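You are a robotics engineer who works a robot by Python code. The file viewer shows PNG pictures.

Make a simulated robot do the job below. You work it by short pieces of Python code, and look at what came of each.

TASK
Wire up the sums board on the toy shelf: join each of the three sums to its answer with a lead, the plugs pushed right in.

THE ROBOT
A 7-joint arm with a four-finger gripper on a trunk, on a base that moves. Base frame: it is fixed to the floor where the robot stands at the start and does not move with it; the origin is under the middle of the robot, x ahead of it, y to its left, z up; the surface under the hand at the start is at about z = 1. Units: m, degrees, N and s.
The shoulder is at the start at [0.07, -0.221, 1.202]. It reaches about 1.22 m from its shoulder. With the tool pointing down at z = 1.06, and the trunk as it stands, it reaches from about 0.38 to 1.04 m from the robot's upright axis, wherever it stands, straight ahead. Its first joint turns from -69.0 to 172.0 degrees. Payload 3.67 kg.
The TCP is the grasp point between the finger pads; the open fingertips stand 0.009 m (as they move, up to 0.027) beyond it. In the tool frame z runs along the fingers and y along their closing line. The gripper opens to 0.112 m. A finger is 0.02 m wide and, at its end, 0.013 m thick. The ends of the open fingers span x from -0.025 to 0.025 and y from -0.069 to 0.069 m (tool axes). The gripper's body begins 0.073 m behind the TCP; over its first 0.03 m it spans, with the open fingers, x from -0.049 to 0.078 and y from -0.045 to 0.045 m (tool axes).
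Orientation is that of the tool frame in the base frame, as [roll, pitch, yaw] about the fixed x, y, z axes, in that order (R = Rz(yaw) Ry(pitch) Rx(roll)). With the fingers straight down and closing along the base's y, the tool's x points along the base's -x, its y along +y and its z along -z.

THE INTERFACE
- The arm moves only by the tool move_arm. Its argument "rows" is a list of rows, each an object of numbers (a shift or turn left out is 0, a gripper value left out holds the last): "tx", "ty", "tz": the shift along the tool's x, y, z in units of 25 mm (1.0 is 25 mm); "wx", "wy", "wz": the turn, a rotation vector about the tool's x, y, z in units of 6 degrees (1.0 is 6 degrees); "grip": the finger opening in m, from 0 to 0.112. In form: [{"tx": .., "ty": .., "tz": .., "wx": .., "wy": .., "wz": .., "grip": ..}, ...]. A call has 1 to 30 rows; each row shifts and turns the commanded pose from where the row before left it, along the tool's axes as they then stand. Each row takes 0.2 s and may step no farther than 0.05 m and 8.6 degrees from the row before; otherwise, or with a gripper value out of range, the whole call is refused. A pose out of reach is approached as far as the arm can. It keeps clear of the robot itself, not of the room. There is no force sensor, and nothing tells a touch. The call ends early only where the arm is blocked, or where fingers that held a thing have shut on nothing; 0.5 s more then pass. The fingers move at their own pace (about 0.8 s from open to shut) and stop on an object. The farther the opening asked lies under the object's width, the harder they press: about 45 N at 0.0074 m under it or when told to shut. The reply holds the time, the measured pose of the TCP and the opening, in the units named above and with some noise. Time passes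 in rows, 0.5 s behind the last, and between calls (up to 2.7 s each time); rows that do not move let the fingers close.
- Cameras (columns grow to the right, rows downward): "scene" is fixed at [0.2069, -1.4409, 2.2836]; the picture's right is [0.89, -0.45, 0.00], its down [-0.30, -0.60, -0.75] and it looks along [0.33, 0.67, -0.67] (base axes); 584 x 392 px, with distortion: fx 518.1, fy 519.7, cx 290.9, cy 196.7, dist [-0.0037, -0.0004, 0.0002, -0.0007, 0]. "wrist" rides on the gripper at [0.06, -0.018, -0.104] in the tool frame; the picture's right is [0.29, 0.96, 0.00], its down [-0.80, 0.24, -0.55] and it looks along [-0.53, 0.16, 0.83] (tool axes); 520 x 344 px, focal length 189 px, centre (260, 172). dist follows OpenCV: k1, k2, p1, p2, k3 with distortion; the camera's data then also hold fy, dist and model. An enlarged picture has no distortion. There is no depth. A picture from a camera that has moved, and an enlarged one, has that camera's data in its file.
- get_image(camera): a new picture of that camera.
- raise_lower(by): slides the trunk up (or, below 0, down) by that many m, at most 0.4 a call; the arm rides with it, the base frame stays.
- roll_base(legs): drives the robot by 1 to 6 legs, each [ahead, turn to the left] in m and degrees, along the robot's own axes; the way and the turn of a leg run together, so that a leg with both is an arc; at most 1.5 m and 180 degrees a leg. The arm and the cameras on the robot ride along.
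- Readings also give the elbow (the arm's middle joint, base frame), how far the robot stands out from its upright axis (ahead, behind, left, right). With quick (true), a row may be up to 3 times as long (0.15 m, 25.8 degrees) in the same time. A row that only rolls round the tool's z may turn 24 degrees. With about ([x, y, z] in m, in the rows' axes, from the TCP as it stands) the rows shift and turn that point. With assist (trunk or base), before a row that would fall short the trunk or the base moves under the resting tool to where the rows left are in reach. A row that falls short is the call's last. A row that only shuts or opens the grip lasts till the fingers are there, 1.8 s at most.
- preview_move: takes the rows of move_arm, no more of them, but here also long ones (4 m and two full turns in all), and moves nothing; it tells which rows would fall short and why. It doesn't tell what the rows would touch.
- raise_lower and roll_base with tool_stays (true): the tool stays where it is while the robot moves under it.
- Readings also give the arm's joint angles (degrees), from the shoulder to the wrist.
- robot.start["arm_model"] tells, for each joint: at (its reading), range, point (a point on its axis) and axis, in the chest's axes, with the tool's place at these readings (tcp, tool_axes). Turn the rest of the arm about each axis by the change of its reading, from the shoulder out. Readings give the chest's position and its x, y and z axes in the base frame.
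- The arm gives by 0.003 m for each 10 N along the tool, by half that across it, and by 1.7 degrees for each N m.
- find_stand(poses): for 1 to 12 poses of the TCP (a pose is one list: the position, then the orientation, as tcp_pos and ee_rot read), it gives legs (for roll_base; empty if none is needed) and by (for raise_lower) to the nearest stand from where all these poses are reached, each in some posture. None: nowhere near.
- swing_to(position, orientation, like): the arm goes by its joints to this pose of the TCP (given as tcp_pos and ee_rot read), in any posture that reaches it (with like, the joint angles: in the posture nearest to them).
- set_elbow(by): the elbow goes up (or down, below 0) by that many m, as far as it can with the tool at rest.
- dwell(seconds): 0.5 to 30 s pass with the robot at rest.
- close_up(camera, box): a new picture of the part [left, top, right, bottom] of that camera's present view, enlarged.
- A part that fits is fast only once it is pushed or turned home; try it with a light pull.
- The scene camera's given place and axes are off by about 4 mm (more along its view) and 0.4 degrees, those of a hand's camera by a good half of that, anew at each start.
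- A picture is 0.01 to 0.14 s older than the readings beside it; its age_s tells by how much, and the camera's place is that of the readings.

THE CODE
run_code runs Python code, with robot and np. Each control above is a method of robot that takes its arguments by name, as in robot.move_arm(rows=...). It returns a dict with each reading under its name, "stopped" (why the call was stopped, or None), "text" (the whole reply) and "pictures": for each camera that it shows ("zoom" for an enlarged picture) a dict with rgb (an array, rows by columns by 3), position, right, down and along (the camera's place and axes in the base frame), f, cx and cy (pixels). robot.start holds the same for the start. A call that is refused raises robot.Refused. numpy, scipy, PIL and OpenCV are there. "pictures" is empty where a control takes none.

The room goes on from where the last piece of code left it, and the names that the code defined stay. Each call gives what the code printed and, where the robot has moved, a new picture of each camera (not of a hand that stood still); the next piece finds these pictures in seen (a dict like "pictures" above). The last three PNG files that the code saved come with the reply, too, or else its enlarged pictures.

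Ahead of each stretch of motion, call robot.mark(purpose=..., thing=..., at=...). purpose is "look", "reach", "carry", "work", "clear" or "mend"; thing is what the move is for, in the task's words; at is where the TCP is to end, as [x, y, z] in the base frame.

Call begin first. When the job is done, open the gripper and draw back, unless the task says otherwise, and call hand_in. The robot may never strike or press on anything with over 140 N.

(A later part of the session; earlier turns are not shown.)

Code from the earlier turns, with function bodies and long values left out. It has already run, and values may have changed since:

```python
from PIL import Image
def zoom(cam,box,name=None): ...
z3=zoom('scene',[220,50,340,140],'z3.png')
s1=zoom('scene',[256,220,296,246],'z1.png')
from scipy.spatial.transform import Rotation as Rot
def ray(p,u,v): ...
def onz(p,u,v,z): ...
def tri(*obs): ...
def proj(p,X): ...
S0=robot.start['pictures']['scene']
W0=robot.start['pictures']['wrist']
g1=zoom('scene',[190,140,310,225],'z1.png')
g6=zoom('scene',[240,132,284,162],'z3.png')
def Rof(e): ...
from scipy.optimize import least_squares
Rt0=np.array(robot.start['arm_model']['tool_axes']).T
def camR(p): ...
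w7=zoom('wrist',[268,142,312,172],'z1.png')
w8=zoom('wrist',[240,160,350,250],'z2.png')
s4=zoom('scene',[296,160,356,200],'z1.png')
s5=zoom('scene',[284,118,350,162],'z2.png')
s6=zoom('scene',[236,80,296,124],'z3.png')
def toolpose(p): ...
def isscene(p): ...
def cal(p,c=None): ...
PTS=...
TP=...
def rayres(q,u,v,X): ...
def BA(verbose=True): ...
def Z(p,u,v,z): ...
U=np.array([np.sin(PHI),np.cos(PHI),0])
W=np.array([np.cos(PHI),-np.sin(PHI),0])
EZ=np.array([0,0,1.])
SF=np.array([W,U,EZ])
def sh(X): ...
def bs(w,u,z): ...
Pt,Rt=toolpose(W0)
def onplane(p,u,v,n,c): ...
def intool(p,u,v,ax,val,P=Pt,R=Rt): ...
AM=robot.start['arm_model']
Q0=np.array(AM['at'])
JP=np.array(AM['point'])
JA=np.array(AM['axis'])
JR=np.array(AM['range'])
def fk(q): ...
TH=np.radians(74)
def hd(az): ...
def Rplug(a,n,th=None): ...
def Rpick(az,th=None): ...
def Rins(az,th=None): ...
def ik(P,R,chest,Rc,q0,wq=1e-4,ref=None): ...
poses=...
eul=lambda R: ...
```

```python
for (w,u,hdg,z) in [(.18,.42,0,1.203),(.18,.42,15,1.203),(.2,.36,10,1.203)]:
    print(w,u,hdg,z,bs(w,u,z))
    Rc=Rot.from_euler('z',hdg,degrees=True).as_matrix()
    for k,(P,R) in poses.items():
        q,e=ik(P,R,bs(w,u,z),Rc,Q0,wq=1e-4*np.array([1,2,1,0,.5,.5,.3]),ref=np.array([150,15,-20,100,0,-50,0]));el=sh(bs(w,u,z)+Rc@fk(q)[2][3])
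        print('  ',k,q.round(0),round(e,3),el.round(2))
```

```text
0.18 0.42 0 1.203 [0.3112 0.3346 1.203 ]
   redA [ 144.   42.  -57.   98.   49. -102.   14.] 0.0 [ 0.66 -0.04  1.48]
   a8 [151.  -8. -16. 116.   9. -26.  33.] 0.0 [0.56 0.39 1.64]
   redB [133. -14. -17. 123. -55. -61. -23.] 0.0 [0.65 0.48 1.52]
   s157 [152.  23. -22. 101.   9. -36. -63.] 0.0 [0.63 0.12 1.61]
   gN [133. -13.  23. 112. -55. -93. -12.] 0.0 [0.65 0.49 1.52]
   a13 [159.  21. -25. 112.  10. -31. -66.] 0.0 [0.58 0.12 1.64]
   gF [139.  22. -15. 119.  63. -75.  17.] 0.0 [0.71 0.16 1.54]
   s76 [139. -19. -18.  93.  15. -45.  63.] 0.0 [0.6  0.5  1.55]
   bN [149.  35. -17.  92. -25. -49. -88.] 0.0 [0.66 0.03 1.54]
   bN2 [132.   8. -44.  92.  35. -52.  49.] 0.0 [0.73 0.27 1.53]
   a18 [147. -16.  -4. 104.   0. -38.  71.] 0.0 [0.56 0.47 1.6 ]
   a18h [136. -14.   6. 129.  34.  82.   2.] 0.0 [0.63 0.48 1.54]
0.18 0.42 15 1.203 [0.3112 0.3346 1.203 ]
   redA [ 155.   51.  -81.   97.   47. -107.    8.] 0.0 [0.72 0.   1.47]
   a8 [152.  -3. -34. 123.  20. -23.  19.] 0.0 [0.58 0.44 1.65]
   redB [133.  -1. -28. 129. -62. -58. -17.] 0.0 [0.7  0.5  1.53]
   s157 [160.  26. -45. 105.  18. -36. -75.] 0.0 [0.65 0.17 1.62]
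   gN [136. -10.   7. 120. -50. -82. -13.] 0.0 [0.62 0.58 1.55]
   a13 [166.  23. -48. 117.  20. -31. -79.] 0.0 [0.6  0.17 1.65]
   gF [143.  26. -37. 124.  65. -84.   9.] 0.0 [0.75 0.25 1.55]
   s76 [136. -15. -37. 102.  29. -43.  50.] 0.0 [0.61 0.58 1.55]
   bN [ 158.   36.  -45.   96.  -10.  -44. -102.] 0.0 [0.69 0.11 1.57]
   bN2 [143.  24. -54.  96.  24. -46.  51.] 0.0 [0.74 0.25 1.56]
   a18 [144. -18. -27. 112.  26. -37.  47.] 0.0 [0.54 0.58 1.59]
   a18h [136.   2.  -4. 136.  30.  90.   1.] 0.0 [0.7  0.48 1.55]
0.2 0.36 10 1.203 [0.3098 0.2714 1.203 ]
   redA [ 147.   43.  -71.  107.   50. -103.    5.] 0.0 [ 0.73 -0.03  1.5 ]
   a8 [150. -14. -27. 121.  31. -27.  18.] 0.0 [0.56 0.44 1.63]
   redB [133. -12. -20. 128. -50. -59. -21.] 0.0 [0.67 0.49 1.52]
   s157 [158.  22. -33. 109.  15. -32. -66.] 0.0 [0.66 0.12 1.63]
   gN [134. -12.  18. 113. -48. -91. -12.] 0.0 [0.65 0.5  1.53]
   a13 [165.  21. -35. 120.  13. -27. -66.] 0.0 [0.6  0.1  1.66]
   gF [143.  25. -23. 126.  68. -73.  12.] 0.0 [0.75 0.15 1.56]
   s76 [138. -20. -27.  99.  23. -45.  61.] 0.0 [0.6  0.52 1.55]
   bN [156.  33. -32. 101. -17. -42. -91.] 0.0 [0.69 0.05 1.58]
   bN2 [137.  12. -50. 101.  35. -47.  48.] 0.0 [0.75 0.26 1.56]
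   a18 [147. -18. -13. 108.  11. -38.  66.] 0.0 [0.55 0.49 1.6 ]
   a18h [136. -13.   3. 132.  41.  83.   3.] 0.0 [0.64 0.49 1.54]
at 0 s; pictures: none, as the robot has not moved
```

```python
def simlegs(legs,st=(0,0,0)):
    x,y,h=st;out=[]
    for d,t in legs:
        for i in range(40):
            h+=np.radians(t)/80;x+=d/40*np.cos(h);y+=d/40*np.sin(h);h+=np.radians(t)/80
            if i%8==7: out.append(np.r_[x,y,np.degrees(h),sh(np.array([x,y,0])+Rot.from_euler('z',h).apply([.597,-.426,1.3]))[:2]])
    return np.array(out)
for legs in ([[0.06,62],[0.14,0],[0.27,-57]],[[0.0,55],[0.30,0],[0.16,-50]],[[0.05,85],[0.44,-80]],[[0.03,68],[0.12,0],[0.32,-63]]):
    print(legs);print(simlegs(legs).round(2))
for z in (1.22,1.26,1.3): print('ears',sh(Z(z3,332,10,z)),sh(Z(z3,323,46,z)))
```

```text
[[0.06, 62], [0.14, 0], [0.27, -57]]
[[ 0.01  0.   12.4   0.74 -0.04]
 [ 0.02  0.01 24.8   0.74  0.13]
 [ 0.03  0.01 37.2   0.71  0.29]
 [ 0.04  0.02 49.6   0.64  0.44]
 [ 0.05  0.03 62.    0.54  0.57]
 [ 0.06  0.05 62.    0.55  0.6 ]
 [ 0.08  0.08 62.    0.55  0.63]
 [ 0.09  0.1  62.    0.56  0.66]
 [ 0.1   0.13 62.    0.56  0.68]
 [ 0.11  0.15 62.    0.56  0.71]
 [ 0.14  0.2  50.6   0.67  0.65]
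 [ 0.18  0.24 39.2   0.77  0.58]
 [ 0.23  0.27 27.8   0.84  0.48]
 [ 0.28  0.29 16.4   0.9   0.37]
 [ 0.33  0.3   5.    0.93  0.25]]
[[0.0, 55], [0.3, 0], [0.16, -50]]
[[ 0.    0.   11.    0.73 -0.06]
 [ 0.    0.   22.    0.73  0.08]
 [ 0.    0.   33.    0.7   0.22]
 [ 0.    0.   44.    0.65  0.35]
 [ 0.    0.   55.    0.57  0.46]
 [ 0.03  0.05 55.    0.58  0.52]
 [ 0.07  0.1  55.    0.6   0.58]
 [ 0.1   0.15 55.    0.62  0.64]
 [ 0.14  0.2  55.    0.63  0.7 ]
 [ 0.17  0.25 55.    0.65  0.75]
 [ 0.19  0.27 45.    0.73  0.68]
 [ 0.22  0.29 35.    0.8   0.59]
 [ 0.24  0.31 25.    0.85  0.49]
 [ 0.27  0.32 15.    0.88  0.38]
 [ 0.31  0.32  5.    0.9   0.27]]
[[0.05, 85], [0.44, -80]]
[[ 0.01  0.   17.    0.74  0.02]
 [ 0.02  0.01 34.    0.71  0.24]
 [ 0.03  0.01 51.    0.62  0.44]
 [ 0.03  0.02 68.    0.47  0.61]
 [ 0.03  0.03 85.    0.28  0.73]
 [ 0.05  0.12 69.    0.45  0.71]
 [ 0.1   0.19 53.    0.61  0.66]
 [ 0.16  0.25 37.    0.75  0.56]
 [ 0.23  0.3  21.    0.85  0.43]
 [ 0.32  0.32  5.    0.91  0.27]]
[[0.03, 68], [0.12, 0], [0.32, -63]]
[[ 0.01  0.   13.6   0.74 -0.03]
 [ 0.01  0.   27.2   0.73  0.15]
 [ 0.02  0.01 40.8   0.68  0.32]
 [ 0.02  0.01 54.4   0.59  0.47]
 [ 0.02  0.02 68.    0.47  0.6 ]
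 [ 0.03  0.04 68.    0.47  0.63]
 [ 0.04  0.06 68.    0.47  0.65]
 [ 0.05  0.08 68.    0.47  0.67]
 [ 0.06  0.1  68.    0.47  0.7 ]
 [ 0.07  0.13 68.    0.47  0.72]
 [ 0.1   0.18 55.4   0.6   0.67]
 [ 0.14  0.23 42.8   0.71  0.6 ]
 [ 0.19  0.27 30.2   0.8   0.5 ]
 [ 0.25  0.3  17.6   0.87  0.39]
 [ 0.31  0.31  5.    0.91  0.26]]
ears [0.9555 0.8369 1.22  ] [0.937  0.7609 1.22  ]
ears [0.9453 0.757  1.26  ] [0.9275 0.6838 1.26  ]
ears [0.935  0.6771 1.3   ] [0.918  0.6068 1.3   ]
at 0 s; pictures: none, as the robot has not moved
```

```python
legs=[[0.05,62],[0.17,0],[0.25,-57]]
e=simlegs(legs)[-1];print(e)
robot.mark(purpose='reach',thing='sums board',at=[float(v) for v in bs(e[3],e[4],1.303)])
r=robot.roll_base(legs=legs);print(r['text'])
LAST=r
```

```text
[0.3206 0.307  5.     0.9186 0.26  ]
clock: 6.9
tcp_pos: [0.9544, -0.0622, 1.3037]
ee_rot: [-180.0, 0.1, -175.2]
finger_gap: 0.1119
joint angles: [168.2, -3.3, -26.9, 107.5, 9.2, -63.7, -30.0]
elbow: [0.5473, 0.1229, 1.7034]
trunk travel left (down, up): [-0.65, 0.19]
robot x, y, heading: [0.3227, 0.3136, 4.9]
stands out: [0.663, 0.28, 0.3, 0.504]
chest position: [0.3227, 0.3113, 1.2037]
chest axes: [[0.9965, 0.0831, 0.0001], [-0.0831, 0.9965, -0.0001], [-0.0001, 0.0001, 1.0]]
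at 7 s; pictures: scene, wrist
```

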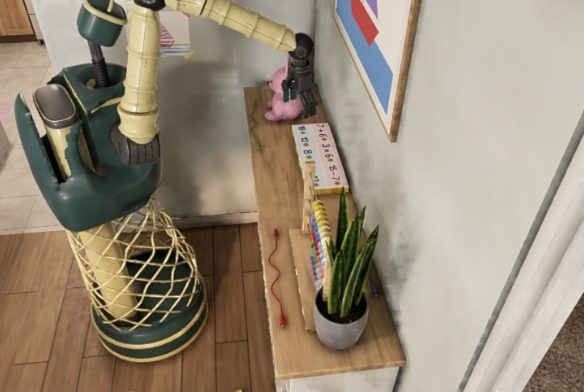

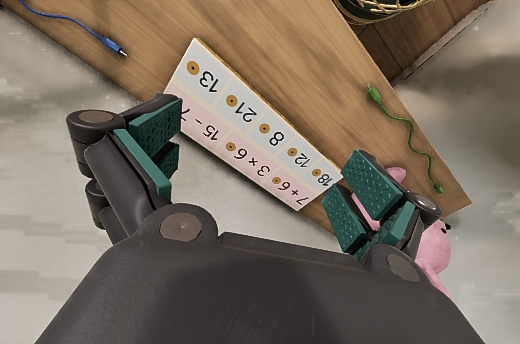

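```python
W1=seen['wrist'];S1=seen['scene']
v1=zoom('wrist',[160,30,290,160],'z1.png')
v2=zoom('wrist',[230,115,350,215],'z2.png')
v3=zoom('wrist',[350,76,404,112],'z3.png')
```

```text
at 7 s; pictures: z1.png, z2.png, z3.png
```

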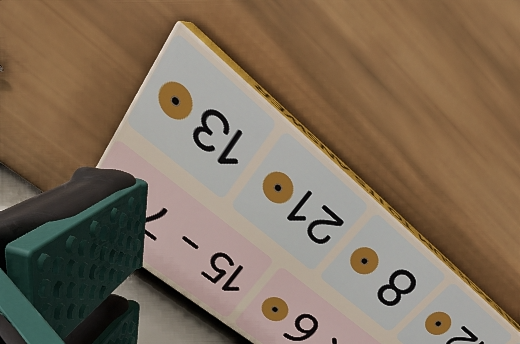

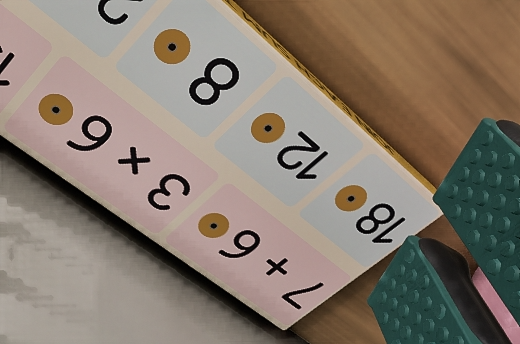

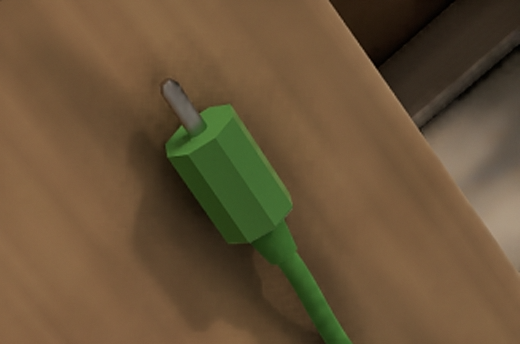

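```python
v4=zoom('wrist',[84,26,144,66],'z1.png')
v5=zoom('wrist',[360,100,490,250],'z2.png')
t1=zoom('scene',[270,62,340,122],'z3.png')
```

```text
at 7 s; pictures: z1.png, z2.png, z3.png
```

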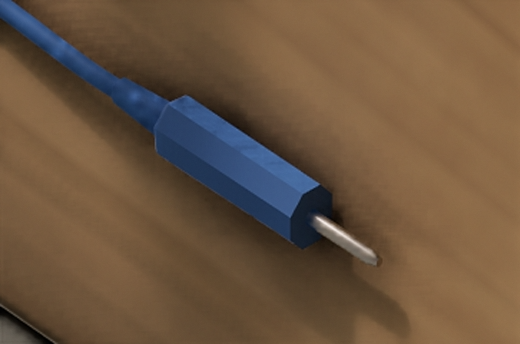

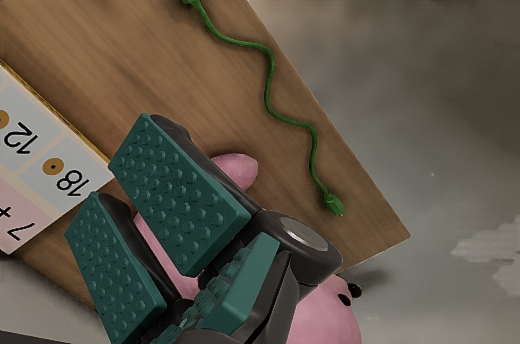

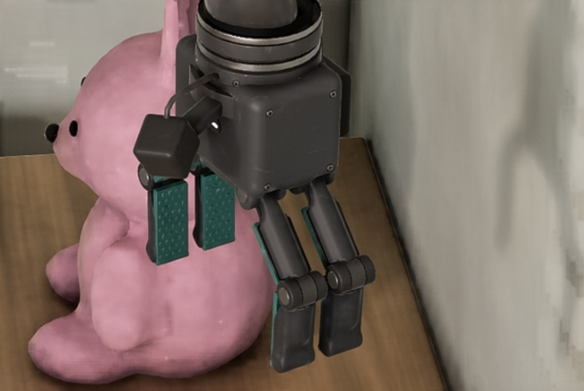

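```python
import cv2
def disc(p,u,v):
    im=p['rgb'].astype(float);s=(im[...,0]-im[...,2])/(im.sum(2)+30)
    m=(s>0.15).astype(np.uint8)
    cs,_=cv2.findContours(m,cv2.RETR_LIST,cv2.CHAIN_APPROX_NONE)
    cs=[c for c in cs if len(c)>40 and cv2.pointPolygonTest(c,(float(u),float(v)),False)>0]
    es=[cv2.fitEllipse(c) for c in cs];es=[e for e in es if np.hypot(e[0][0]-u,e[0][1]-v)<4]
    e=max(es,key=lambda e:e[1][0]);return e
def hole(p,u,v,r=6):
    g=p['rgb'][...,0].astype(float);Y,X=np.mgrid[:g.shape[0],:g.shape[1]]
    for _ in range(3):
        m=np.hypot(X-u,Y-v)<r;lo=g[m].min();hi=np.percentile(g[m],90);w=np.clip(((lo+hi)/2-g)/(hi-lo)*4+.5,0,1)*m
        u,v=(w*X).sum()/w.sum(),(w*Y).sum()/w.sum()
    return (p,u,v)
PTS['a13']=('board',[hole(s4,194.5,240.5,9),hole(w8,283.5,289,5),hole(v1,175,101,8)])
PTS['a21']=('board',[hole(w8,356,327,4),hole(v1,278,187,7)])
PTS['a8']=('board',[hole(s5,221.5,346,8),hole(v1,364,261),hole(v2,172,47,7)])
PTS['a12']=('board',[hole(s5,193.5,235,8),hole(v2,268,128)])
PTS['a18']=('board',[hole(s5,167,130,8),hole(v2,350,198)])
PTS['s36']=('board',[hole(s5,410,372,8),hole(v2,55,110)])
PTS['s76']=('board',[hole(s5,355,188,8),hole(v2,213,226)])
for k in ('a13','a8','s76'): print(k,[(round(u,1),round(v,1)) for _,u,v in PTS[k][1]])
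PTS['gN']=('plug',[(g6,248.5,237),(v3,169,84)])
PTS['gNf']=('plug',[(g6,247,213),(v3,199,131)])
PTS['gF']=('plug',[(s6,192,157),(v5,342,216)])
PTS['cfar'][1].append((v5,411,237))
PTS['nose']=(None,[(s6,313,20),(v5,354,290)])
for x,a in [(-.025,(234,240)),(-.005,(204,249)),(.005,(188,255)),(.025,(157,265))]: TP+=[(t1,W1,[x,.056,.009],*a)]
for x,a in [(-.025,(364,344)),(-.005,(329,357)),(.005,(314,361)),(.025,(278,374))]: TP+=[(t1,W1,[x,-.069,.009],*a)]
XP,ZS,ZB=BA()
print(toolpose(W1))
for k,v in XP.items(): print(k,sh(v))
```

```text
a13 [(np.float64(194.3), np.float64(239.8)), (np.float64(283.6), np.float64(289.0)), (np.float64(175.0), np.float64(100.5))]
a8 [(np.float64(221.4), np.float64(345.3)), (np.float64(363.9), np.float64(260.7)), (np.float64(171.6), np.float64(46.6))]
s76 [(np.float64(354.5), np.float64(187.1)), (np.float64(213.2), np.float64(225.5))]
rA [ 0.7465 -0.293   1.0038] [np.float64(0.4), np.float64(0.4)]
rB [ 0.5889 -0.6714  1.0038] [np.float64(0.4), np.float64(0.4)]
rAs [ 0.7274 -0.3393  1.0038] [np.float64(0.7), np.float64(0.6)]
rBs [ 0.6083 -0.6247  1.0038] [np.float64(0.3), np.float64(0.3)]
a13 [ 0.9663 -0.1845  1.0296] [np.float64(0.2), np.float64(0.4), np.float64(0.2)]
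gFs [1.0085 0.4666 1.0039] [np.float64(0.3), np.float64(0.8)]
cfar [1.0215 0.6373 0.9968] [np.float64(0.9), np.float64(1.4), np.float64(0.6)]
abc [ 0.78   -0.3302  1.0082] [np.float64(1.3), np.float64(1.3)]
a21 [ 0.9946 -0.1052  1.0296] [np.float64(0.3), np.float64(0.1)]
a8 [ 1.023  -0.0256  1.0296] [np.float64(0.1), np.float64(0.0), np.float64(0.1)]
a12 [1.0513 0.0538 1.0296] [np.float64(0.1), np.float64(0.1)]
a18 [1.0796 0.1332 1.0296] [np.float64(0.1), np.float64(0.1)]
s36 [ 1.0894 -0.0791  1.0296] [np.float64(0.1), np.float64(0.1)]
s76 [1.1365 0.0534 1.0296] [np.float64(0.1), np.float64(0.1)]
gN [0.875  0.1335 1.0039] [np.float64(0.8), np.float64(0.5)]
gNf [0.8799 0.1453 1.0039] [np.float64(0.6), np.float64(0.4)]
gF [1.0267 0.5137 1.0038] [np.float64(0.3), np.float64(0.3)]
nose [1.0358 0.3763 1.1525] [np.float64(0.0), np.float64(0.0)]
tool [np.float64(0.2), np.float64(0.2), np.float64(0.3), np.float64(0.2), np.float64(0.0), np.float64(0.2), np.float64(0.3), np.float64(0.4), np.float64(1.0), np.float64(0.2), np.float64(0.6), np.float64(0.8), np.float64(0.8), np.float64(0.3), np.float64(0.9), np.float64(0.9), np.float64(2.2), np.float64(0.2), np.float64(0.8), np.float64(1.6)]
scene [ 0.0021  0.0001 -0.0017] [-0.1323  0.6906 -0.2129] wrist [ 0.0012 -0.0028  0.0001] [-0.0061  0.0399  0.0197] z [0.9968 1.0296] sd [0.0006 0.0005 0.0007] [0.0015 0.0012]
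(array([ 0.9521, -0.0613,  1.3047]), array([[-0.9965, -0.0839,  0.0001],
       [-0.0839,  0.9965,  0.0006],
       [-0.0002,  0.0006, -1.    ]]))
rA [ 0.8015 -0.0238  1.0038]
rB [ 0.781  -0.4332  1.0038]
rAs [ 0.7992 -0.0739  1.0038]
rBs [ 0.7835 -0.3827  1.0038]
a13 [0.9719 0.1525 1.0296]
gFs [0.7918 0.7797 1.0039]
cfar [0.7464 0.9447 0.9968]
abc [ 0.8456 -0.0475  1.0082]
a21 [0.9718 0.2368 1.0296]
a8 [0.9717 0.3212 1.0296]
a12 [0.9714 0.4055 1.0296]
a18 [0.9712 0.4898 1.0296]
s36 [1.0522 0.2932 1.0296]
s76 [1.0518 0.4338 1.0296]
gN [0.7786 0.421  1.0039]
gNf [0.7792 0.4338 1.0039]
gF [0.7931 0.8302 1.0038]
nose [0.848  0.7039 1.1525]
at 7 s; pictures: none, as the robot has not moved
```

```python
def plugpts(F,a,n,Lb,D):
    b=np.cross(n,a);r=D/2/np.cos(np.pi/8)
    ring=np.array([r*(np.cos(t)*n+np.sin(t)*b) for t in np.pi/8+np.arange(8)*np.pi/4])
    return F+ring,F+ring-a*Lb
def projs(q,X):
    d=np.atleast_2d(X)-q['position'];z=d@q['along']
    return np.c_[q['cx']+q['f']*(d@q['right'])/z,q['cy']+q.get('fy',q['f'])*(d@q['down'])/z]
def fitdim(p,front,back,tip,az,fc):
    q=cal(p);F0=Z(p,*fc,ZS+.007)
    def f(x):
        F=np.r_[x[:2],ZS+.007];a=hd(x[2]);A,B=plugpts(F,a,EZ,x[3],x[4]);A=projs(q,A);B=projs(q,B);r=[]
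        for pts,M in((front,A),(back,B)):
            for t in pts: d=M-t;r+=list(d[np.argmin((d**2).sum(1))])
        return np.r_[r,projs(q,F+a*x[5])[0]-tip]
    s=least_squares(f,[F0[0],F0[1],az,.028,.014,.013],x_scale=[.001,.001,1,.001,.001,.001]);print(sh(np.r_[s.x[:2],ZS+.007]),s.x[2:],np.std(s.fun))
fitdim(v4,[(319,183),(331,192),(302,249),(290,240),(291,217),(302,195)],[(186,95),(170,102),(155,127),(156,149)],(380,262),95,(312,216))
fitdim(v3,[(231,105),(234,115),(218,139),(187,156),(167,156),(166,146),(211,106)],[(293,207),(277,228),(249,243),(228,243)],(168,82),267,(199,131))
```

```text
[1.0413 0.0356 1.0038] [95.3538  0.027   0.0114  0.0139] 5.070803987949693
[0.7791 0.4337 1.0038] [267.2902   0.0268   0.0111   0.0136] 4.902921192858622
at 7 s; pictures: none, as the robot has not moved
```

```python
def fitdim(p,front,back,tip,az,fc):
    q=cal(p);F0=Z(p,*fc,ZS+.007)
    def f(x):
        F=np.r_[x[:2],ZS+.007];a=Rot.from_rotvec(np.cross(hd(x[2]),EZ)*np.radians(x[7])).apply(hd(x[2]));n=EZ-a*a[2];n/=np.linalg.norm(n)
        A,B=plugpts(F,a,Rot.from_rotvec(a*np.radians(x[6])).apply(n),x[3],x[4]);A=projs(q,A);B=projs(q,B);r=[]
        for pts,M in((front,A),(back,B)):
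            for t in pts: d=M-t;r+=list(d[np.argmin((d**2).sum(1))])
        return np.r_[r,projs(q,F+a*x[5])[0]-tip,x[7]]
    s=least_squares(f,[F0[0],F0[1],az,.028,.012,.013,22,0],x_scale=[.001,.001,1,.001,.001,.001,1,1]);print(sh(np.r_[s.x[:2],ZS+.007]),s.x[2:],np.std(s.fun))
fitdim(v4,[(319,183),(331,192),(302,249),(290,240),(291,217),(302,195)],[(186,95),(170,102),(155,127),(156,149)],(380,262),95,(312,216))
fitdim(v3,[(231,105),(234,115),(218,139),(187,156),(167,156),(166,146),(211,106)],[(293,207),(277,228),(249,243),(228,243)],(168,82),267,(199,131))
t2=zoom('wrist',[103,35,133,59],'z1.png')
t3=zoom('wrist',[186,32,222,80],'z2.png')
t4=zoom('scene',[330,176,356,198],'z3.png')
```

```text
[1.0421 0.0354 1.0038] [94.5098  0.0256  0.0129  0.0139 22.5766 -0.5772] 0.9187905817556312
[0.7789 0.4337 1.0038] [265.9605   0.0264   0.0131   0.0131  23.3346  -2.6509] 2.4087271067084566
at 7 s; pictures: z1.png, z2.png, z3.png
```

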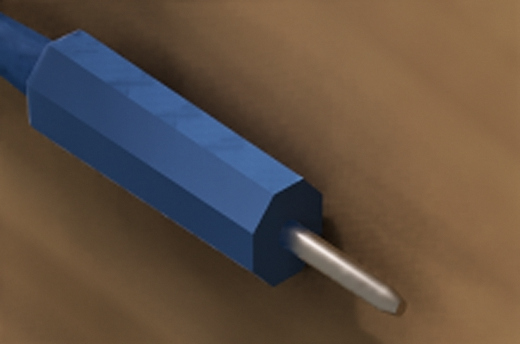

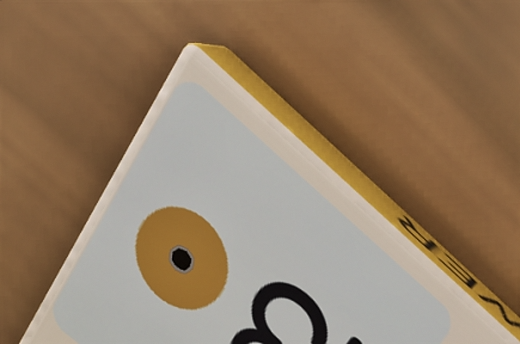

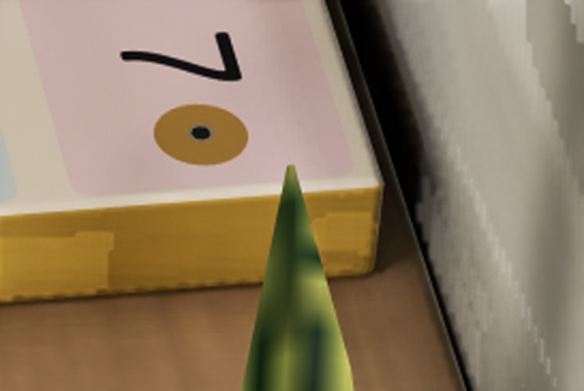

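```python
from scipy.interpolate import PchipInterpolator
THD=74.
A_T=np.array([np.cos(TH),0,np.sin(TH)]);N_T=np.array([np.sin(TH),0,-np.cos(TH)])
F_T=np.array([-.025,0,.027])+.0153*A_T+.0055*N_T   # plug front centre in tool
print('F_T',F_T)
def Raz(az,ph): return Rpick(az,np.radians(ph))
def state(P,R,ref):
    y=sh(R[:,1]);az=np.degrees(np.arctan2(y[0],-y[1]))%360
    ph=np.degrees(np.arctan2(R[:,2]@hd(az),-R[2,2]))
    return np.r_[sh(P+R@ref),az,ph]
def pose(s,ref):
    R=Raz(s[3],s[4]);return bs(*s[:3])-R@ref,R
CMD=list(toolpose(W1));GRIP=[.112]
def plan(wps,ref=None,step=.04,ang=7.8,ease=True,start=None,g0=None):
    ref=F_T if ref is None else ref
    P,R=start or CMD
    s0=state(P,R,ref);dR=Rot.from_matrix(R@pose(s0,ref)[1].T).as_rotvec()
    K=[np.r_[s0,GRIP[0] if g0 is None else g0]]
    for w in wps: K.append(np.r_[w,K[-1][5]] if len(w)==5 else np.array(w,float))
    K=np.array(K)
    def cost(a,b):
        return max(np.linalg.norm(a[0]-b[0])/step,np.degrees(Rot.from_matrix(a[1].T@b[1]).magnitude())/ang,1e-7)
    t=np.r_[0,np.cumsum([cost(pose(K[i],ref),pose(K[i+1],ref)) for i in range(len(K)-1)])]
    sp=PchipInterpolator(t,K)
    def at(x):
        s=sp(x);Rr=Rot.from_rotvec(dR*(1-x/t[-1])).as_matrix()@Raz(s[3],s[4]);return bs(*s[:3])-Rr@ref,Rr,float(s[5])
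    ts=np.linspace(0,t[-1],300);ps=[at(x) for x in ts]
    c=np.r_[0,np.cumsum([cost(ps[i],ps[i+1]) for i in range(299)])]
    n=1
    while True:
        v=np.array([min(1,.35*(i+1),.3*(n-i)) if ease else 1 for i in range(n)])
        if v.sum()>=c[-1]: break
        n+=1
    return [at(np.interp(x,c,ts)) for x in np.cumsum(v)/v.sum()*c[-1]]
def torows(path):
    P,R=CMD;rows=[]
    for p,r,g in path:
        t=R.T@(p-P)/.025;w=np.degrees(Rot.from_matrix(R.T@r).as_rotvec())/6
        rows.append(dict(tx=float(t[0]),ty=float(t[1]),tz=float(t[2]),wx=float(w[0]),wy=float(w[1]),wz=float(w[2]),grip=float(np.clip(g,0,.112))));P,R=p,r
    return rows
OBST=dict(shelf=([.746,-.58,0],[1.11,.95,.997]),board=([.931,.129,.9],[1.092,.551,1.03]),abacus=([.885,-.44,.9],[.93,-.054,1.315]),abbase=([.845,-.45,.9],[.968,-.046,1.009]),
 wall=([1.112,-2,0],[2,2,3]),frame=([1.085,-.25,1.44],[2,.65,2.2]),bear=([.845,.625,.9],[1.02,.79,1.31]),feet=([.82,.625,.9],[.9,.79,1.05]),plant=([.85,-.6,.9],[1.06,-.36,1.52]),fwall=([-1,.98,0],[2,2,3]))
def handpts(g):
    h=g/2;pts=[]
    def box(x,y,z):
        for a in np.linspace(*x,3):
            for b in np.linspace(*y,3):
                for c in np.linspace(*z,4): pts.append([a,b,c,0])
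    for s in(-1,1):
        box((-.025,.025),(s*h,s*(h+.013)),(-.012,.027-max(0,h-.02)*.5));box((-.026,.026),(s*h,s*(h+.021)),(-.05,-.005))
    box((-.033,.033),(-.045,.045),(-.145,-.078));box((-.049,-.03),(-.015,.015),(-.118,-.084));box((.04,.08),(-.036,0),(-.135,-.095))
    pts+=[[0,0,-.16,.036],[0,0,-.2215,.043]]
    return np.array(pts)
def check(path,verbose=True):
    Rc=np.array(LAST['chest axes']).T;ch=np.array(LAST['chest position']);q=np.array(LAST['joint angles']);best={};qs=[];emax=0
    for i,(p,r,g) in enumerate(path):
        H=handpts(g);X=np.c_[(p+H[:,:3]@r.T)@SF.T,H[:,3]]
        q,e=ik(p,r,ch,Rc,q);qs.append(q);emax=max(emax,e);J=fk(q)[2]
        X=np.r_[X,[np.r_[sh(ch+Rc@(J[3]*(1-s)+J[5]*s)),.05] for s in np.linspace(0,.9,10)]]
        for k,(lo,hi) in OBST.items():
            d=np.maximum(np.array(lo)-X[:,:3],X[:,:3]-np.array(hi));d=np.linalg.norm(np.maximum(d,0),axis=1)+np.minimum(d.max(1),0)-X[:,3]
            if k not in best or d.min()<best[k][0]: best[k]=(round(float(d.min()),3),i)
    qs=np.array(qs)
    if verbose: print(len(path),'rows; clear',{k:v for k,v in best.items() if v[0]<.12},'\n q end',q.round(0),'min',qs.min(0).round(0),'max',qs.max(0).round(0),'err',round(emax,3))
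    return best
def go(path,purpose=None,thing=None):
    global LAST
    if purpose: robot.mark(purpose=purpose,thing=thing,at=[float(v) for v in path[-1][0]])
    for i in range(0,len(path),30):
        part=path[i:i+30];r=robot.move_arm(rows=torows(part));LAST=r
        CMD[0],CMD[1]=part[-1][:2];GRIP[0]=part[-1][2]
        if r['stopped']: print('STOPPED',r['text']);break
    Pm,Rm=toolpose(r['pictures']['wrist']) if 'wrist' in r['pictures'] else (np.array(r['tcp_pos']),Rof(r['ee_rot']))
    print('t',r['clock'],'gap',r['finger_gap'],'meas-cmd mm',(sh(Pm-CMD[0])*1000).round(1),'deg',sh(np.degrees(Rot.from_matrix(Rm@CMD[1].T).as_rotvec())).round(2),'q',r['joint angles'],'pics',list(r['pictures']))
    return r
print(state(*CMD,F_T))
d=sh(XP['rA']-XP['rAs']);azA=np.degrees(np.arctan2(d[1],d[0]));FA=sh(XP['rA']-hd(azA)*.0128);print(azA,FA)
path=plan([[.81,.10,1.19,135,38,.07],[FA[0],FA[1],FA[2]+.03,azA,THD,.04]])
check(path);print(robot.preview_move(rows=torows(path))['text'])
```

```text
F_T [-0.0155  0.      0.0402]
[  0.931    0.2702   1.2645 204.5384  -0.0105]
87.37193125946095 [ 0.8009 -0.0366  1.0038]
20 rows; clear {'shelf': (0.031, 19), 'abacus': (-0.035, 13), 'abbase': (0.023, 19), 'plant': (0.054, 19)} 
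 q end [156.  44. -67. 103.  45. -99.  15.] min [155.  -6. -67. 103.  10. -99. -28.] max [168.  44. -28. 110.  45. -65.  15.] err 0.0
every row is in reach
at 7 s; pictures: scene, wrist
```

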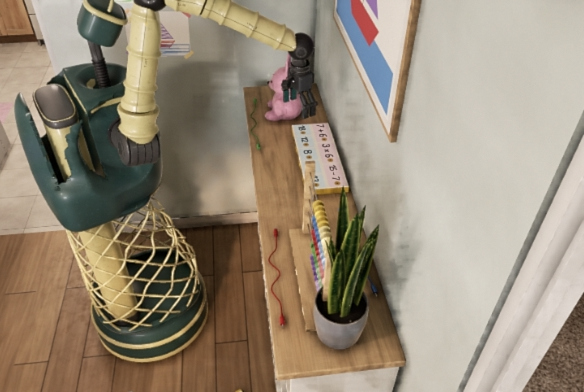

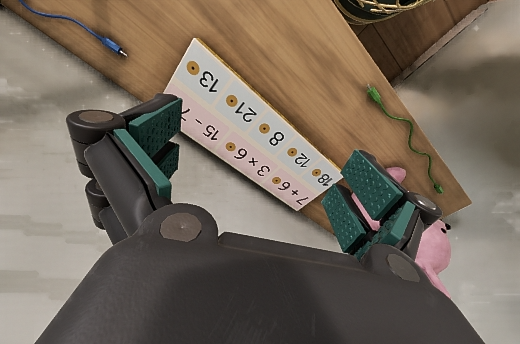

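```python
path=plan([[.775,.10,1.16,108,30,.065],[FA[0],FA[1],FA[2]+.03,azA,THD,.04]])
check(path);print(robot.preview_move(rows=torows(path))['text'])
print(np.array([sh(p+r@[0,0,-.2215]) for p,r,g in path]).round(3))
```

```text
22 rows; clear {'shelf': (0.031, 21), 'abacus': (0.04, 15), 'abbase': (0.023, 21), 'plant': (0.054, 21)} 
 q end [165.  46. -67. 103.  40. -95.  20.] min [162. -14. -67. 103.  10. -95. -28.] max [169.  46. -27. 122.  40. -64.  21.] err 0.0
every row is in reach
[[ 0.911  0.262  1.526]
 [ 0.899  0.26   1.526]
 [ 0.884  0.255  1.524]
 [ 0.871  0.249  1.522]
 [ 0.861  0.241  1.518]
 [ 0.852  0.23   1.513]
 [ 0.845  0.217  1.506]
 [ 0.84   0.199  1.498]
 [ 0.836  0.177  1.489]
 [ 0.832  0.152  1.477]
 [ 0.828  0.121  1.463]
 [ 0.823  0.087  1.447]
 [ 0.819  0.048  1.427]
 [ 0.813  0.005  1.404]
 [ 0.808 -0.041  1.376]
 [ 0.804 -0.088  1.342]
 [ 0.8   -0.134  1.303]
 [ 0.796 -0.178  1.26 ]
 [ 0.793 -0.219  1.213]
 [ 0.79  -0.253  1.168]
 [ 0.79  -0.274  1.137]
 [ 0.79  -0.284  1.121]]
at 7 s; pictures: scene, wrist
```

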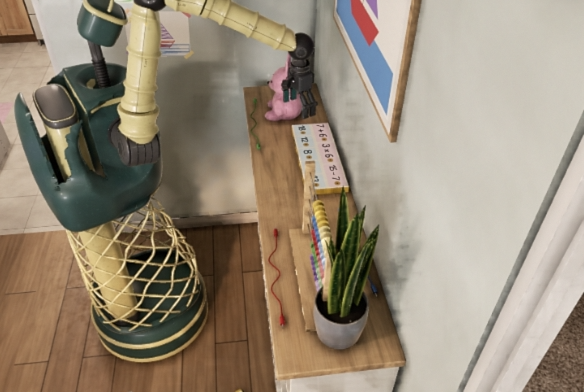

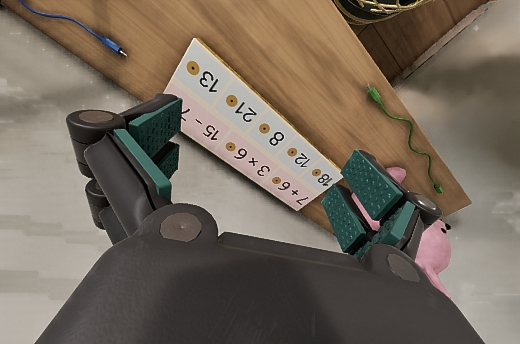

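```python
r=go(path,'reach','red lead plug');print(r['text'])
def zat(cam,X,half,name=None,pic=None):
    base=pic or (LAST['pictures'].get(cam) if cam=='wrist' else S0)
    if base is None: base=robot.get_image(camera=cam)['pictures'][cam]
    u,v=proj(cal(base),X);Wd,Hd=(520,344) if cam=='wrist' else (584,392);hh=half*Hd/Wd
    u=np.clip(u,half,Wd-half);v=np.clip(v,hh,Hd-hh)
    return zoom(cam,[float(u-half),float(v-hh),float(u+half),float(v+hh)],name)
a1=zat('wrist',bs(*FA)-hd(azA)*.008,48,'z1.png')
a2=zat('scene',bs(*FA)+EZ*.02,48,'z2.png')
```

```text
t 12.6 gap 0.0406 meas-cmd mm [1.3 6.  0.5] deg [-0.2  -0.07 -0.03] q [155.1, 42.3, -66.7, 104.6, 45.6, -99.6, 13.9] pics []
clock: 12.6
tcp_pos: [0.7318, -0.3314, 1.0603]
ee_rot: [179.7, -73.8, 67.9]
finger_gap: 0.0406
joint angles: [155.1, 42.3, -66.7, 104.6, 45.6, -99.6, 13.9]
elbow: [0.6091, -0.2624, 1.5246]
joints allow a turn about the tool's z of: [170.0, -190.0]
trunk travel left (down, up): [-0.65, 0.19]
robot x, y, heading: [0.3227, 0.3136, 4.9]
stands out: [0.397, 0.28, 0.3, 0.931]
chest position: [0.3241, 0.3098, 1.2023]
chest axes: [[0.9966, 0.083, -0.0002], [-0.083, 0.9966, 0.0019], [0.0003, -0.0019, 1.0]]
at 13 s; pictures: scene, wrist, z1.png, z2.png
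```

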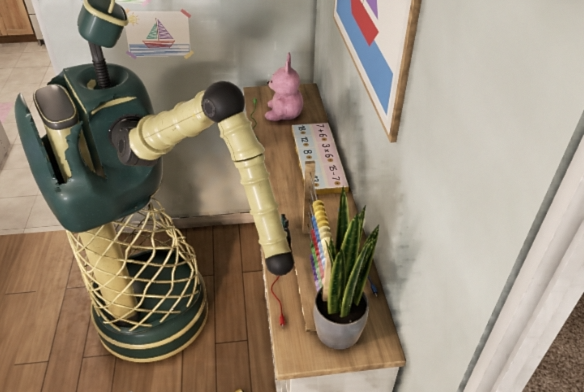

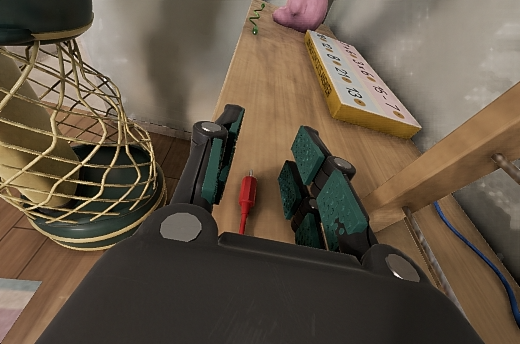

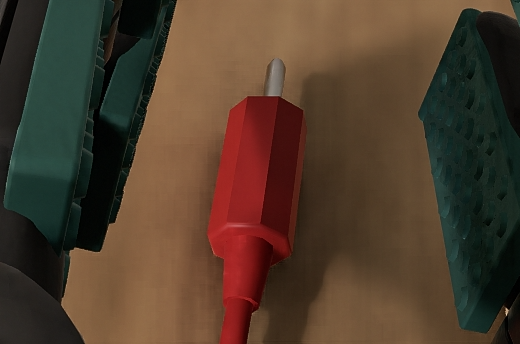

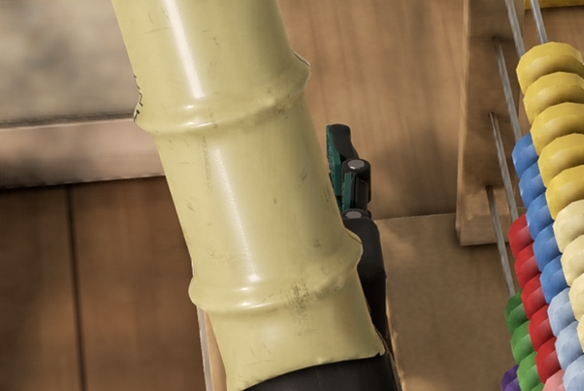

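```python
def meas():
    p=robot.get_image(camera='wrist')['pictures']['wrist'];Pm,Rm=toolpose(p)
    print('meas-cmd mm',(sh(Pm-CMD[0])*1000).round(1),'deg',sh(np.degrees(Rot.from_matrix(Rm@CMD[1].T).as_rotvec())).round(2),'state',state(Pm,Rm,F_T))
    return Pm,Rm
meas();print(toolpose(a1)[0],toolpose(seen['wrist'])[0])
W2=seen['wrist']
a3=zoom('wrist',[295,20,430,145],'z2.png')
LB=.0262;DP=.014;LP=.0138
def plugwire(F,a,n):
    b=np.cross(n,a);ring=np.array([DP/2*(np.cos(t)*n+np.sin(t)*b) for t in np.arange(8)*np.pi/4])
    return F+ring,F+ring-a*LB
def draw(p,F,a,n,name,extra=(),sc=2):
    q=cal(p);im=cv2.resize(p['rgb'],None,fx=sc,fy=sc,interpolation=cv2.INTER_CUBIC);A,B=plugwire(F,a,n)
    def ln(x,y,c=(255,255,0)):
        e=(projs(q,[x,y])+.5)*sc-.5;cv2.line(im,tuple((e[0]*16).astype(int)),tuple((e[1]*16).astype(int)),c,1,cv2.LINE_AA,4)
    for i in range(8): ln(A[i],A[i-1]);ln(B[i],B[i-1]);ln(A[i],B[i])
    ln(F-a*(LB+.0115),F+a*LP,(0,255,255))
    for X in extra:
        e=(projs(q,X)[0]+.5)*sc-.5;cv2.drawMarker(im,tuple(e.round().astype(int)),(255,0,255),cv2.MARKER_CROSS,16,1)
    Image.fromarray(im).save(name)
draw(a1,bs(*FA),hd(azA),EZ,'z1.png')
print(sh(tri((cal(a1),278,60),(cal(w7),314,260),(cal(s1),281,107))[0]),tri((cal(a1),278,60),(cal(w7),314,260),(cal(s1),281,107))[1])
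print([ (k,projs(cal(a3),XP[k])[0].round(1)) for k in('a13','a21','a8','s36')])
```

```text
meas-cmd mm [-0.9  7.9  0.6] deg [-0.1  -0.08 -0.02] state [ 0.8001 -0.0288  1.0344 87.3514 73.8997]
[ 0.7304 -0.3289  1.0604] [ 0.7304 -0.3289  1.0604]
[ 0.8012 -0.0238  1.0062] [0.0023, 0.0005, 0.0018]
[('a13', array([253.2, 230.6])), ('a21', array([216.9, 167.7])), ('a8', array([189.9, 120.7])), ('s36', array([285.2, 165.5]))]
at 13 s; pictures: z2.png, z1.png
```

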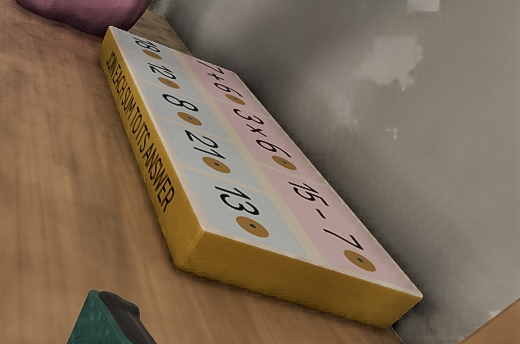

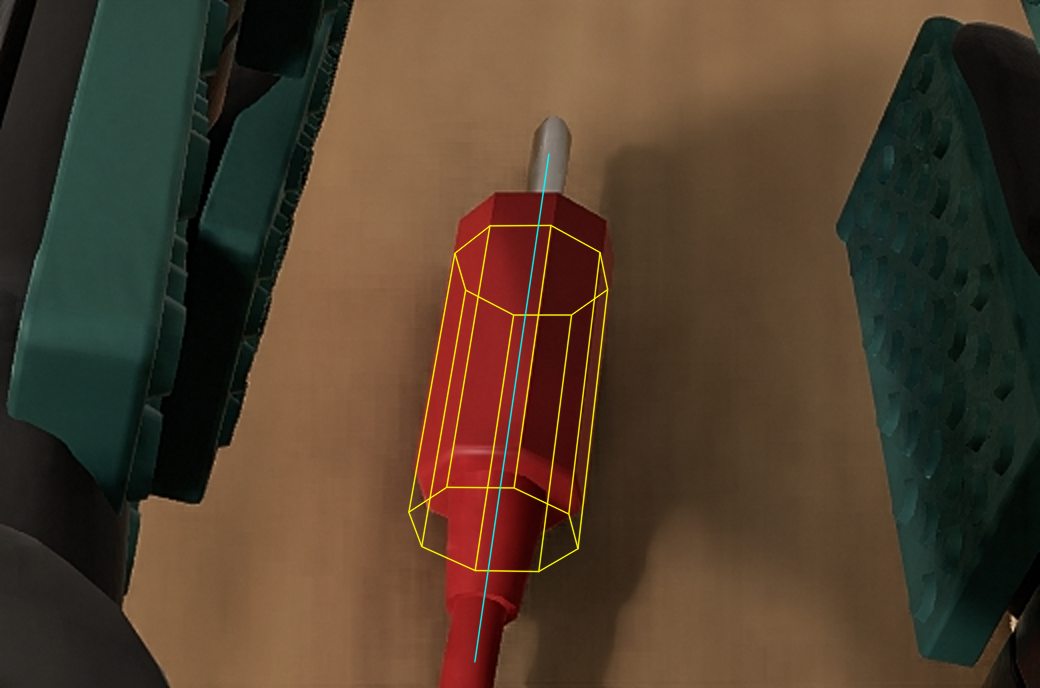

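```python
def rebase():
    Pm,Rm=meas();CMD[0],CMD[1]=Pm,Rm
rebase()
FA2=np.array([.8010,-.0351,1.0066])
path=plan([[*FA2,azA,THD,.03]],step=.015)
r=go(path,'reach','red lead plug');meas()
a4=zat('wrist',bs(*FA2)-hd(azA)*.008,56)
draw(a4,bs(*FA2),hd(azA),EZ,'z1.png',extra=[toolpose(a4)[0]+toolpose(a4)[1]@[x,.015,.027] for x in(-.025,-.005,.005,.025)])
```

```text
meas-cmd mm [-0.9  7.9  0.6] deg [-0.1  -0.08 -0.02] state [ 0.8001 -0.0288  1.0344 87.3514 73.8997]
t 14.3 gap 0.0284 meas-cmd mm [ 1.5 -4.9 -1. ] deg [ 0.2  -0.01  0.16] q [153.9, 45.6, -65.5, 102.4, 45.1, -98.7, 13.3] pics []
meas-cmd mm [ 0.3 -3.7 -0.6] deg [0.12 0.05 0.08] state [ 0.8012 -0.0387  1.0061 87.4485 74.1206]
at 14 s; pictures: scene, wrist, z1.png
```

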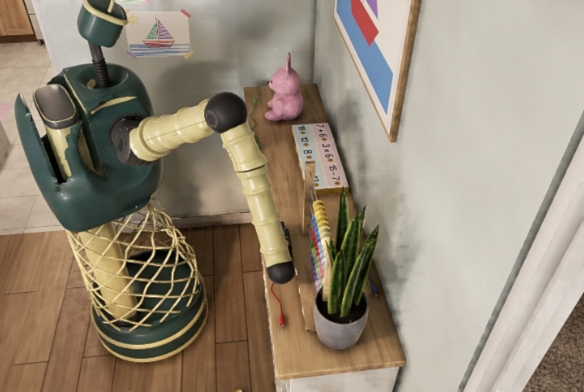

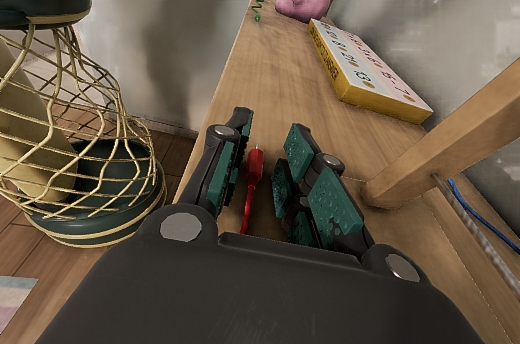

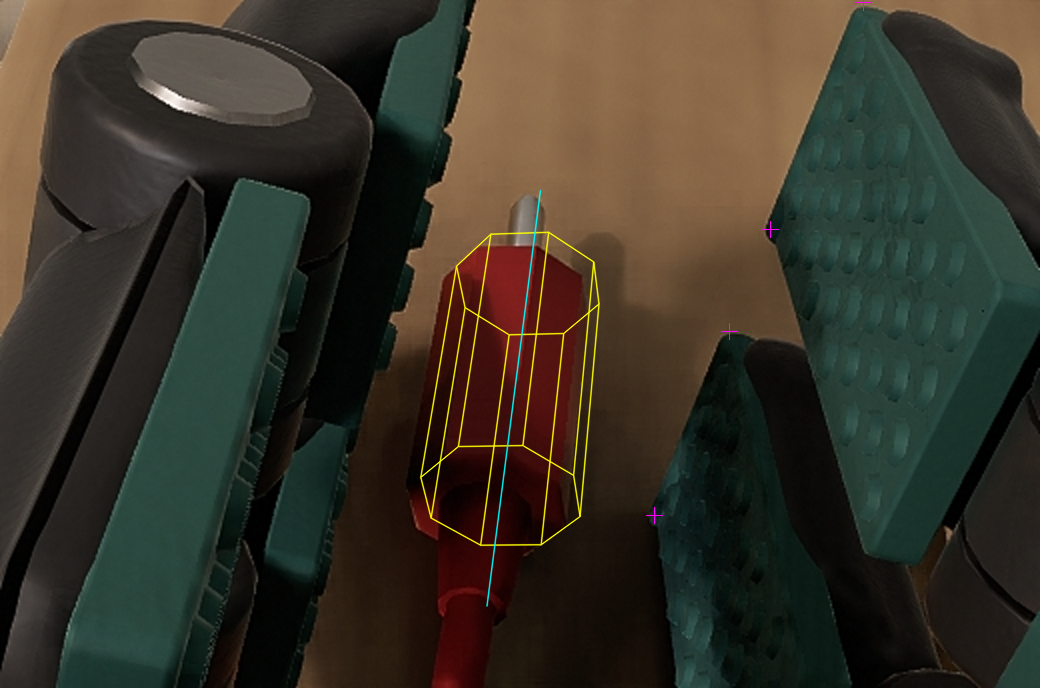

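```python
rebase()
s=state(*CMD,F_T)
path=plan([[s[0]-.0008,s[1]+.0028,s[2]-.0002,s[3],s[4],.022]],step=.015,ease=False)
path+=[(path[-1][0],path[-1][1],0.0)]
r=go(path,'reach','red lead plug');meas()
a5=zat('wrist',CMD[0]+CMD[1]@(F_T-A_T*.008),43)
Pm,Rm=toolpose(a5)
draw(a5,Pm+Rm@F_T,Rm@A_T,Rm@N_T,'z1.png',extra=[Pm+Rm@[x,.006,.027] for x in(-.025,-.005,.005,.025)])
```

```text
meas-cmd mm [ 0.3 -3.7 -0.6] deg [0.12 0.05 0.08] state [ 0.8012 -0.0387  1.0061 87.4485 74.1206]
t 15.4 gap 0.0139 meas-cmd mm [ 2.  -3.7 -0.5] deg [0.18 0.02 0.28] q [153.8, 45.8, -65.3, 102.2, 45.0, -98.8, 13.4] pics []
meas-cmd mm [ 1.1 -3.   0.2] deg [0.2  0.05 0.19] state [ 0.8013 -0.0388  1.0062 87.6341 74.3146]
at 15 s; pictures: scene, wrist, z1.png
```

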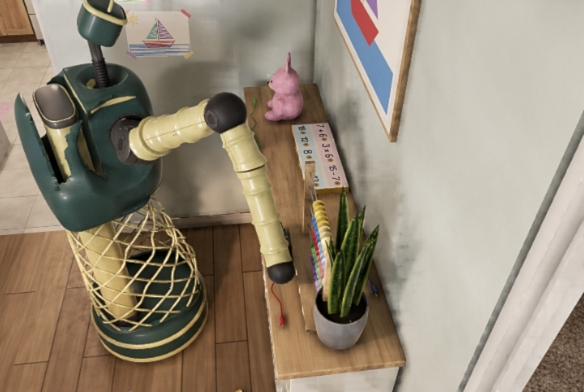

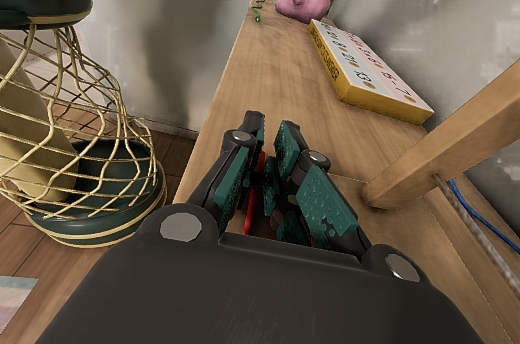

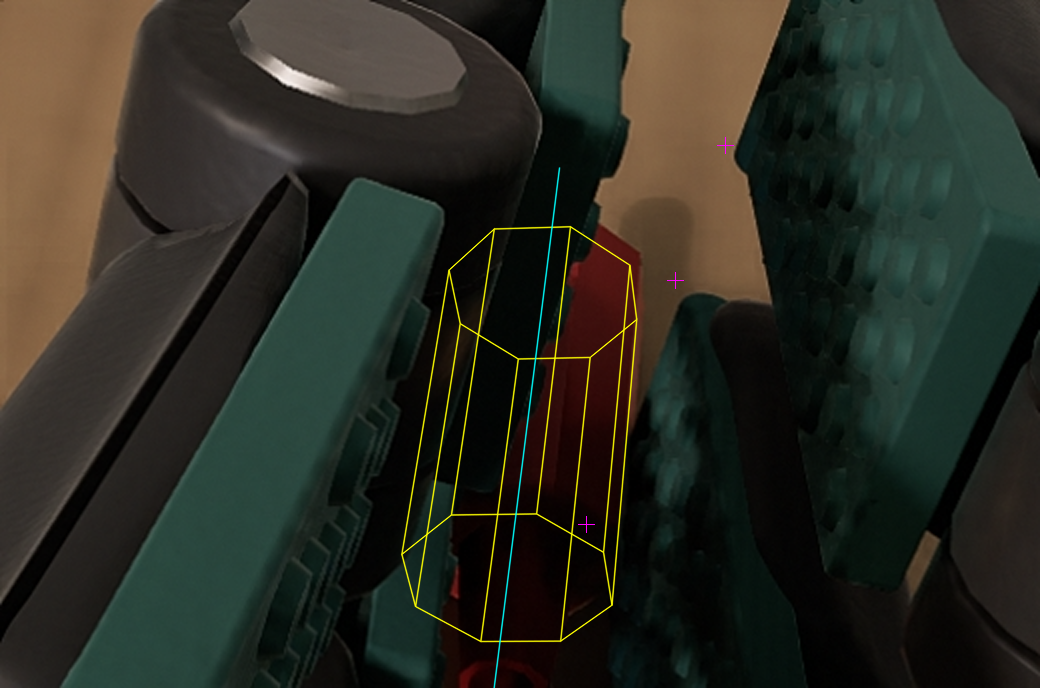

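```python
rebase()
FH=F_T+A_T*.003
path=plan([[.801,-.025,1.045,88,70],[.805,.15,1.085,89,25],[.85,.345,1.085,90,-10],[.960,.322,1.062,90,THD-90]],ref=FH,step=.035)
check(path);print(robot.preview_move(rows=torows(path))['text'])
r=go(path,'carry','red lead plug to answer 8');meas()
b1=zat('wrist',XP['a8']+EZ*.01,43,'z1.png')
b2=zat('scene',XP['a8']+EZ*.03,32,'z2.png')
b3=zoom('scene',[230,100,380,240],'z3.png')
```

```text
meas-cmd mm [ 1.1 -3.   0.2] deg [0.2  0.05 0.19] state [ 0.8013 -0.0388  1.0062 87.6341 74.3146]
20 rows; clear {'shelf': (0.015, 0), 'board': (0.037, 19), 'abacus': (0.04, 4), 'abbase': (0.026, 0), 'wall': (0.107, 19), 'plant': (0.054, 0)} 
 q end [148. -12. -20. 109.   6. -47.  98.] min [148. -14. -67. 103.   6. -99.  14.] max [168.  44. -15. 131.  46. -40.  98.] err 0.0
would fall short: row 12, 16 (row 12: the arm would meet the robot's body; short by 0.031 m and 4.0 degrees; another posture of the arm reaches the last pose; with assist the robot looks for a place from which the rows are in reach)
t 19.2 gap 0.0139 meas-cmd mm [-145.9 -118.1   28.2] deg [28.2  -0.11 -0.86] q [154.8, -14.3, -44.9, 131.1, 49.8, -55.6, 40.1] pics []
meas-cmd mm [-148.1 -115.2   28.9] deg [28.17 -0.07 -0.78] state [ 0.8118  0.2261  1.0857 89.2334 12.1689]
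at 20 s; pictures: scene, wrist, z1.png, z2.png, z3.png
```

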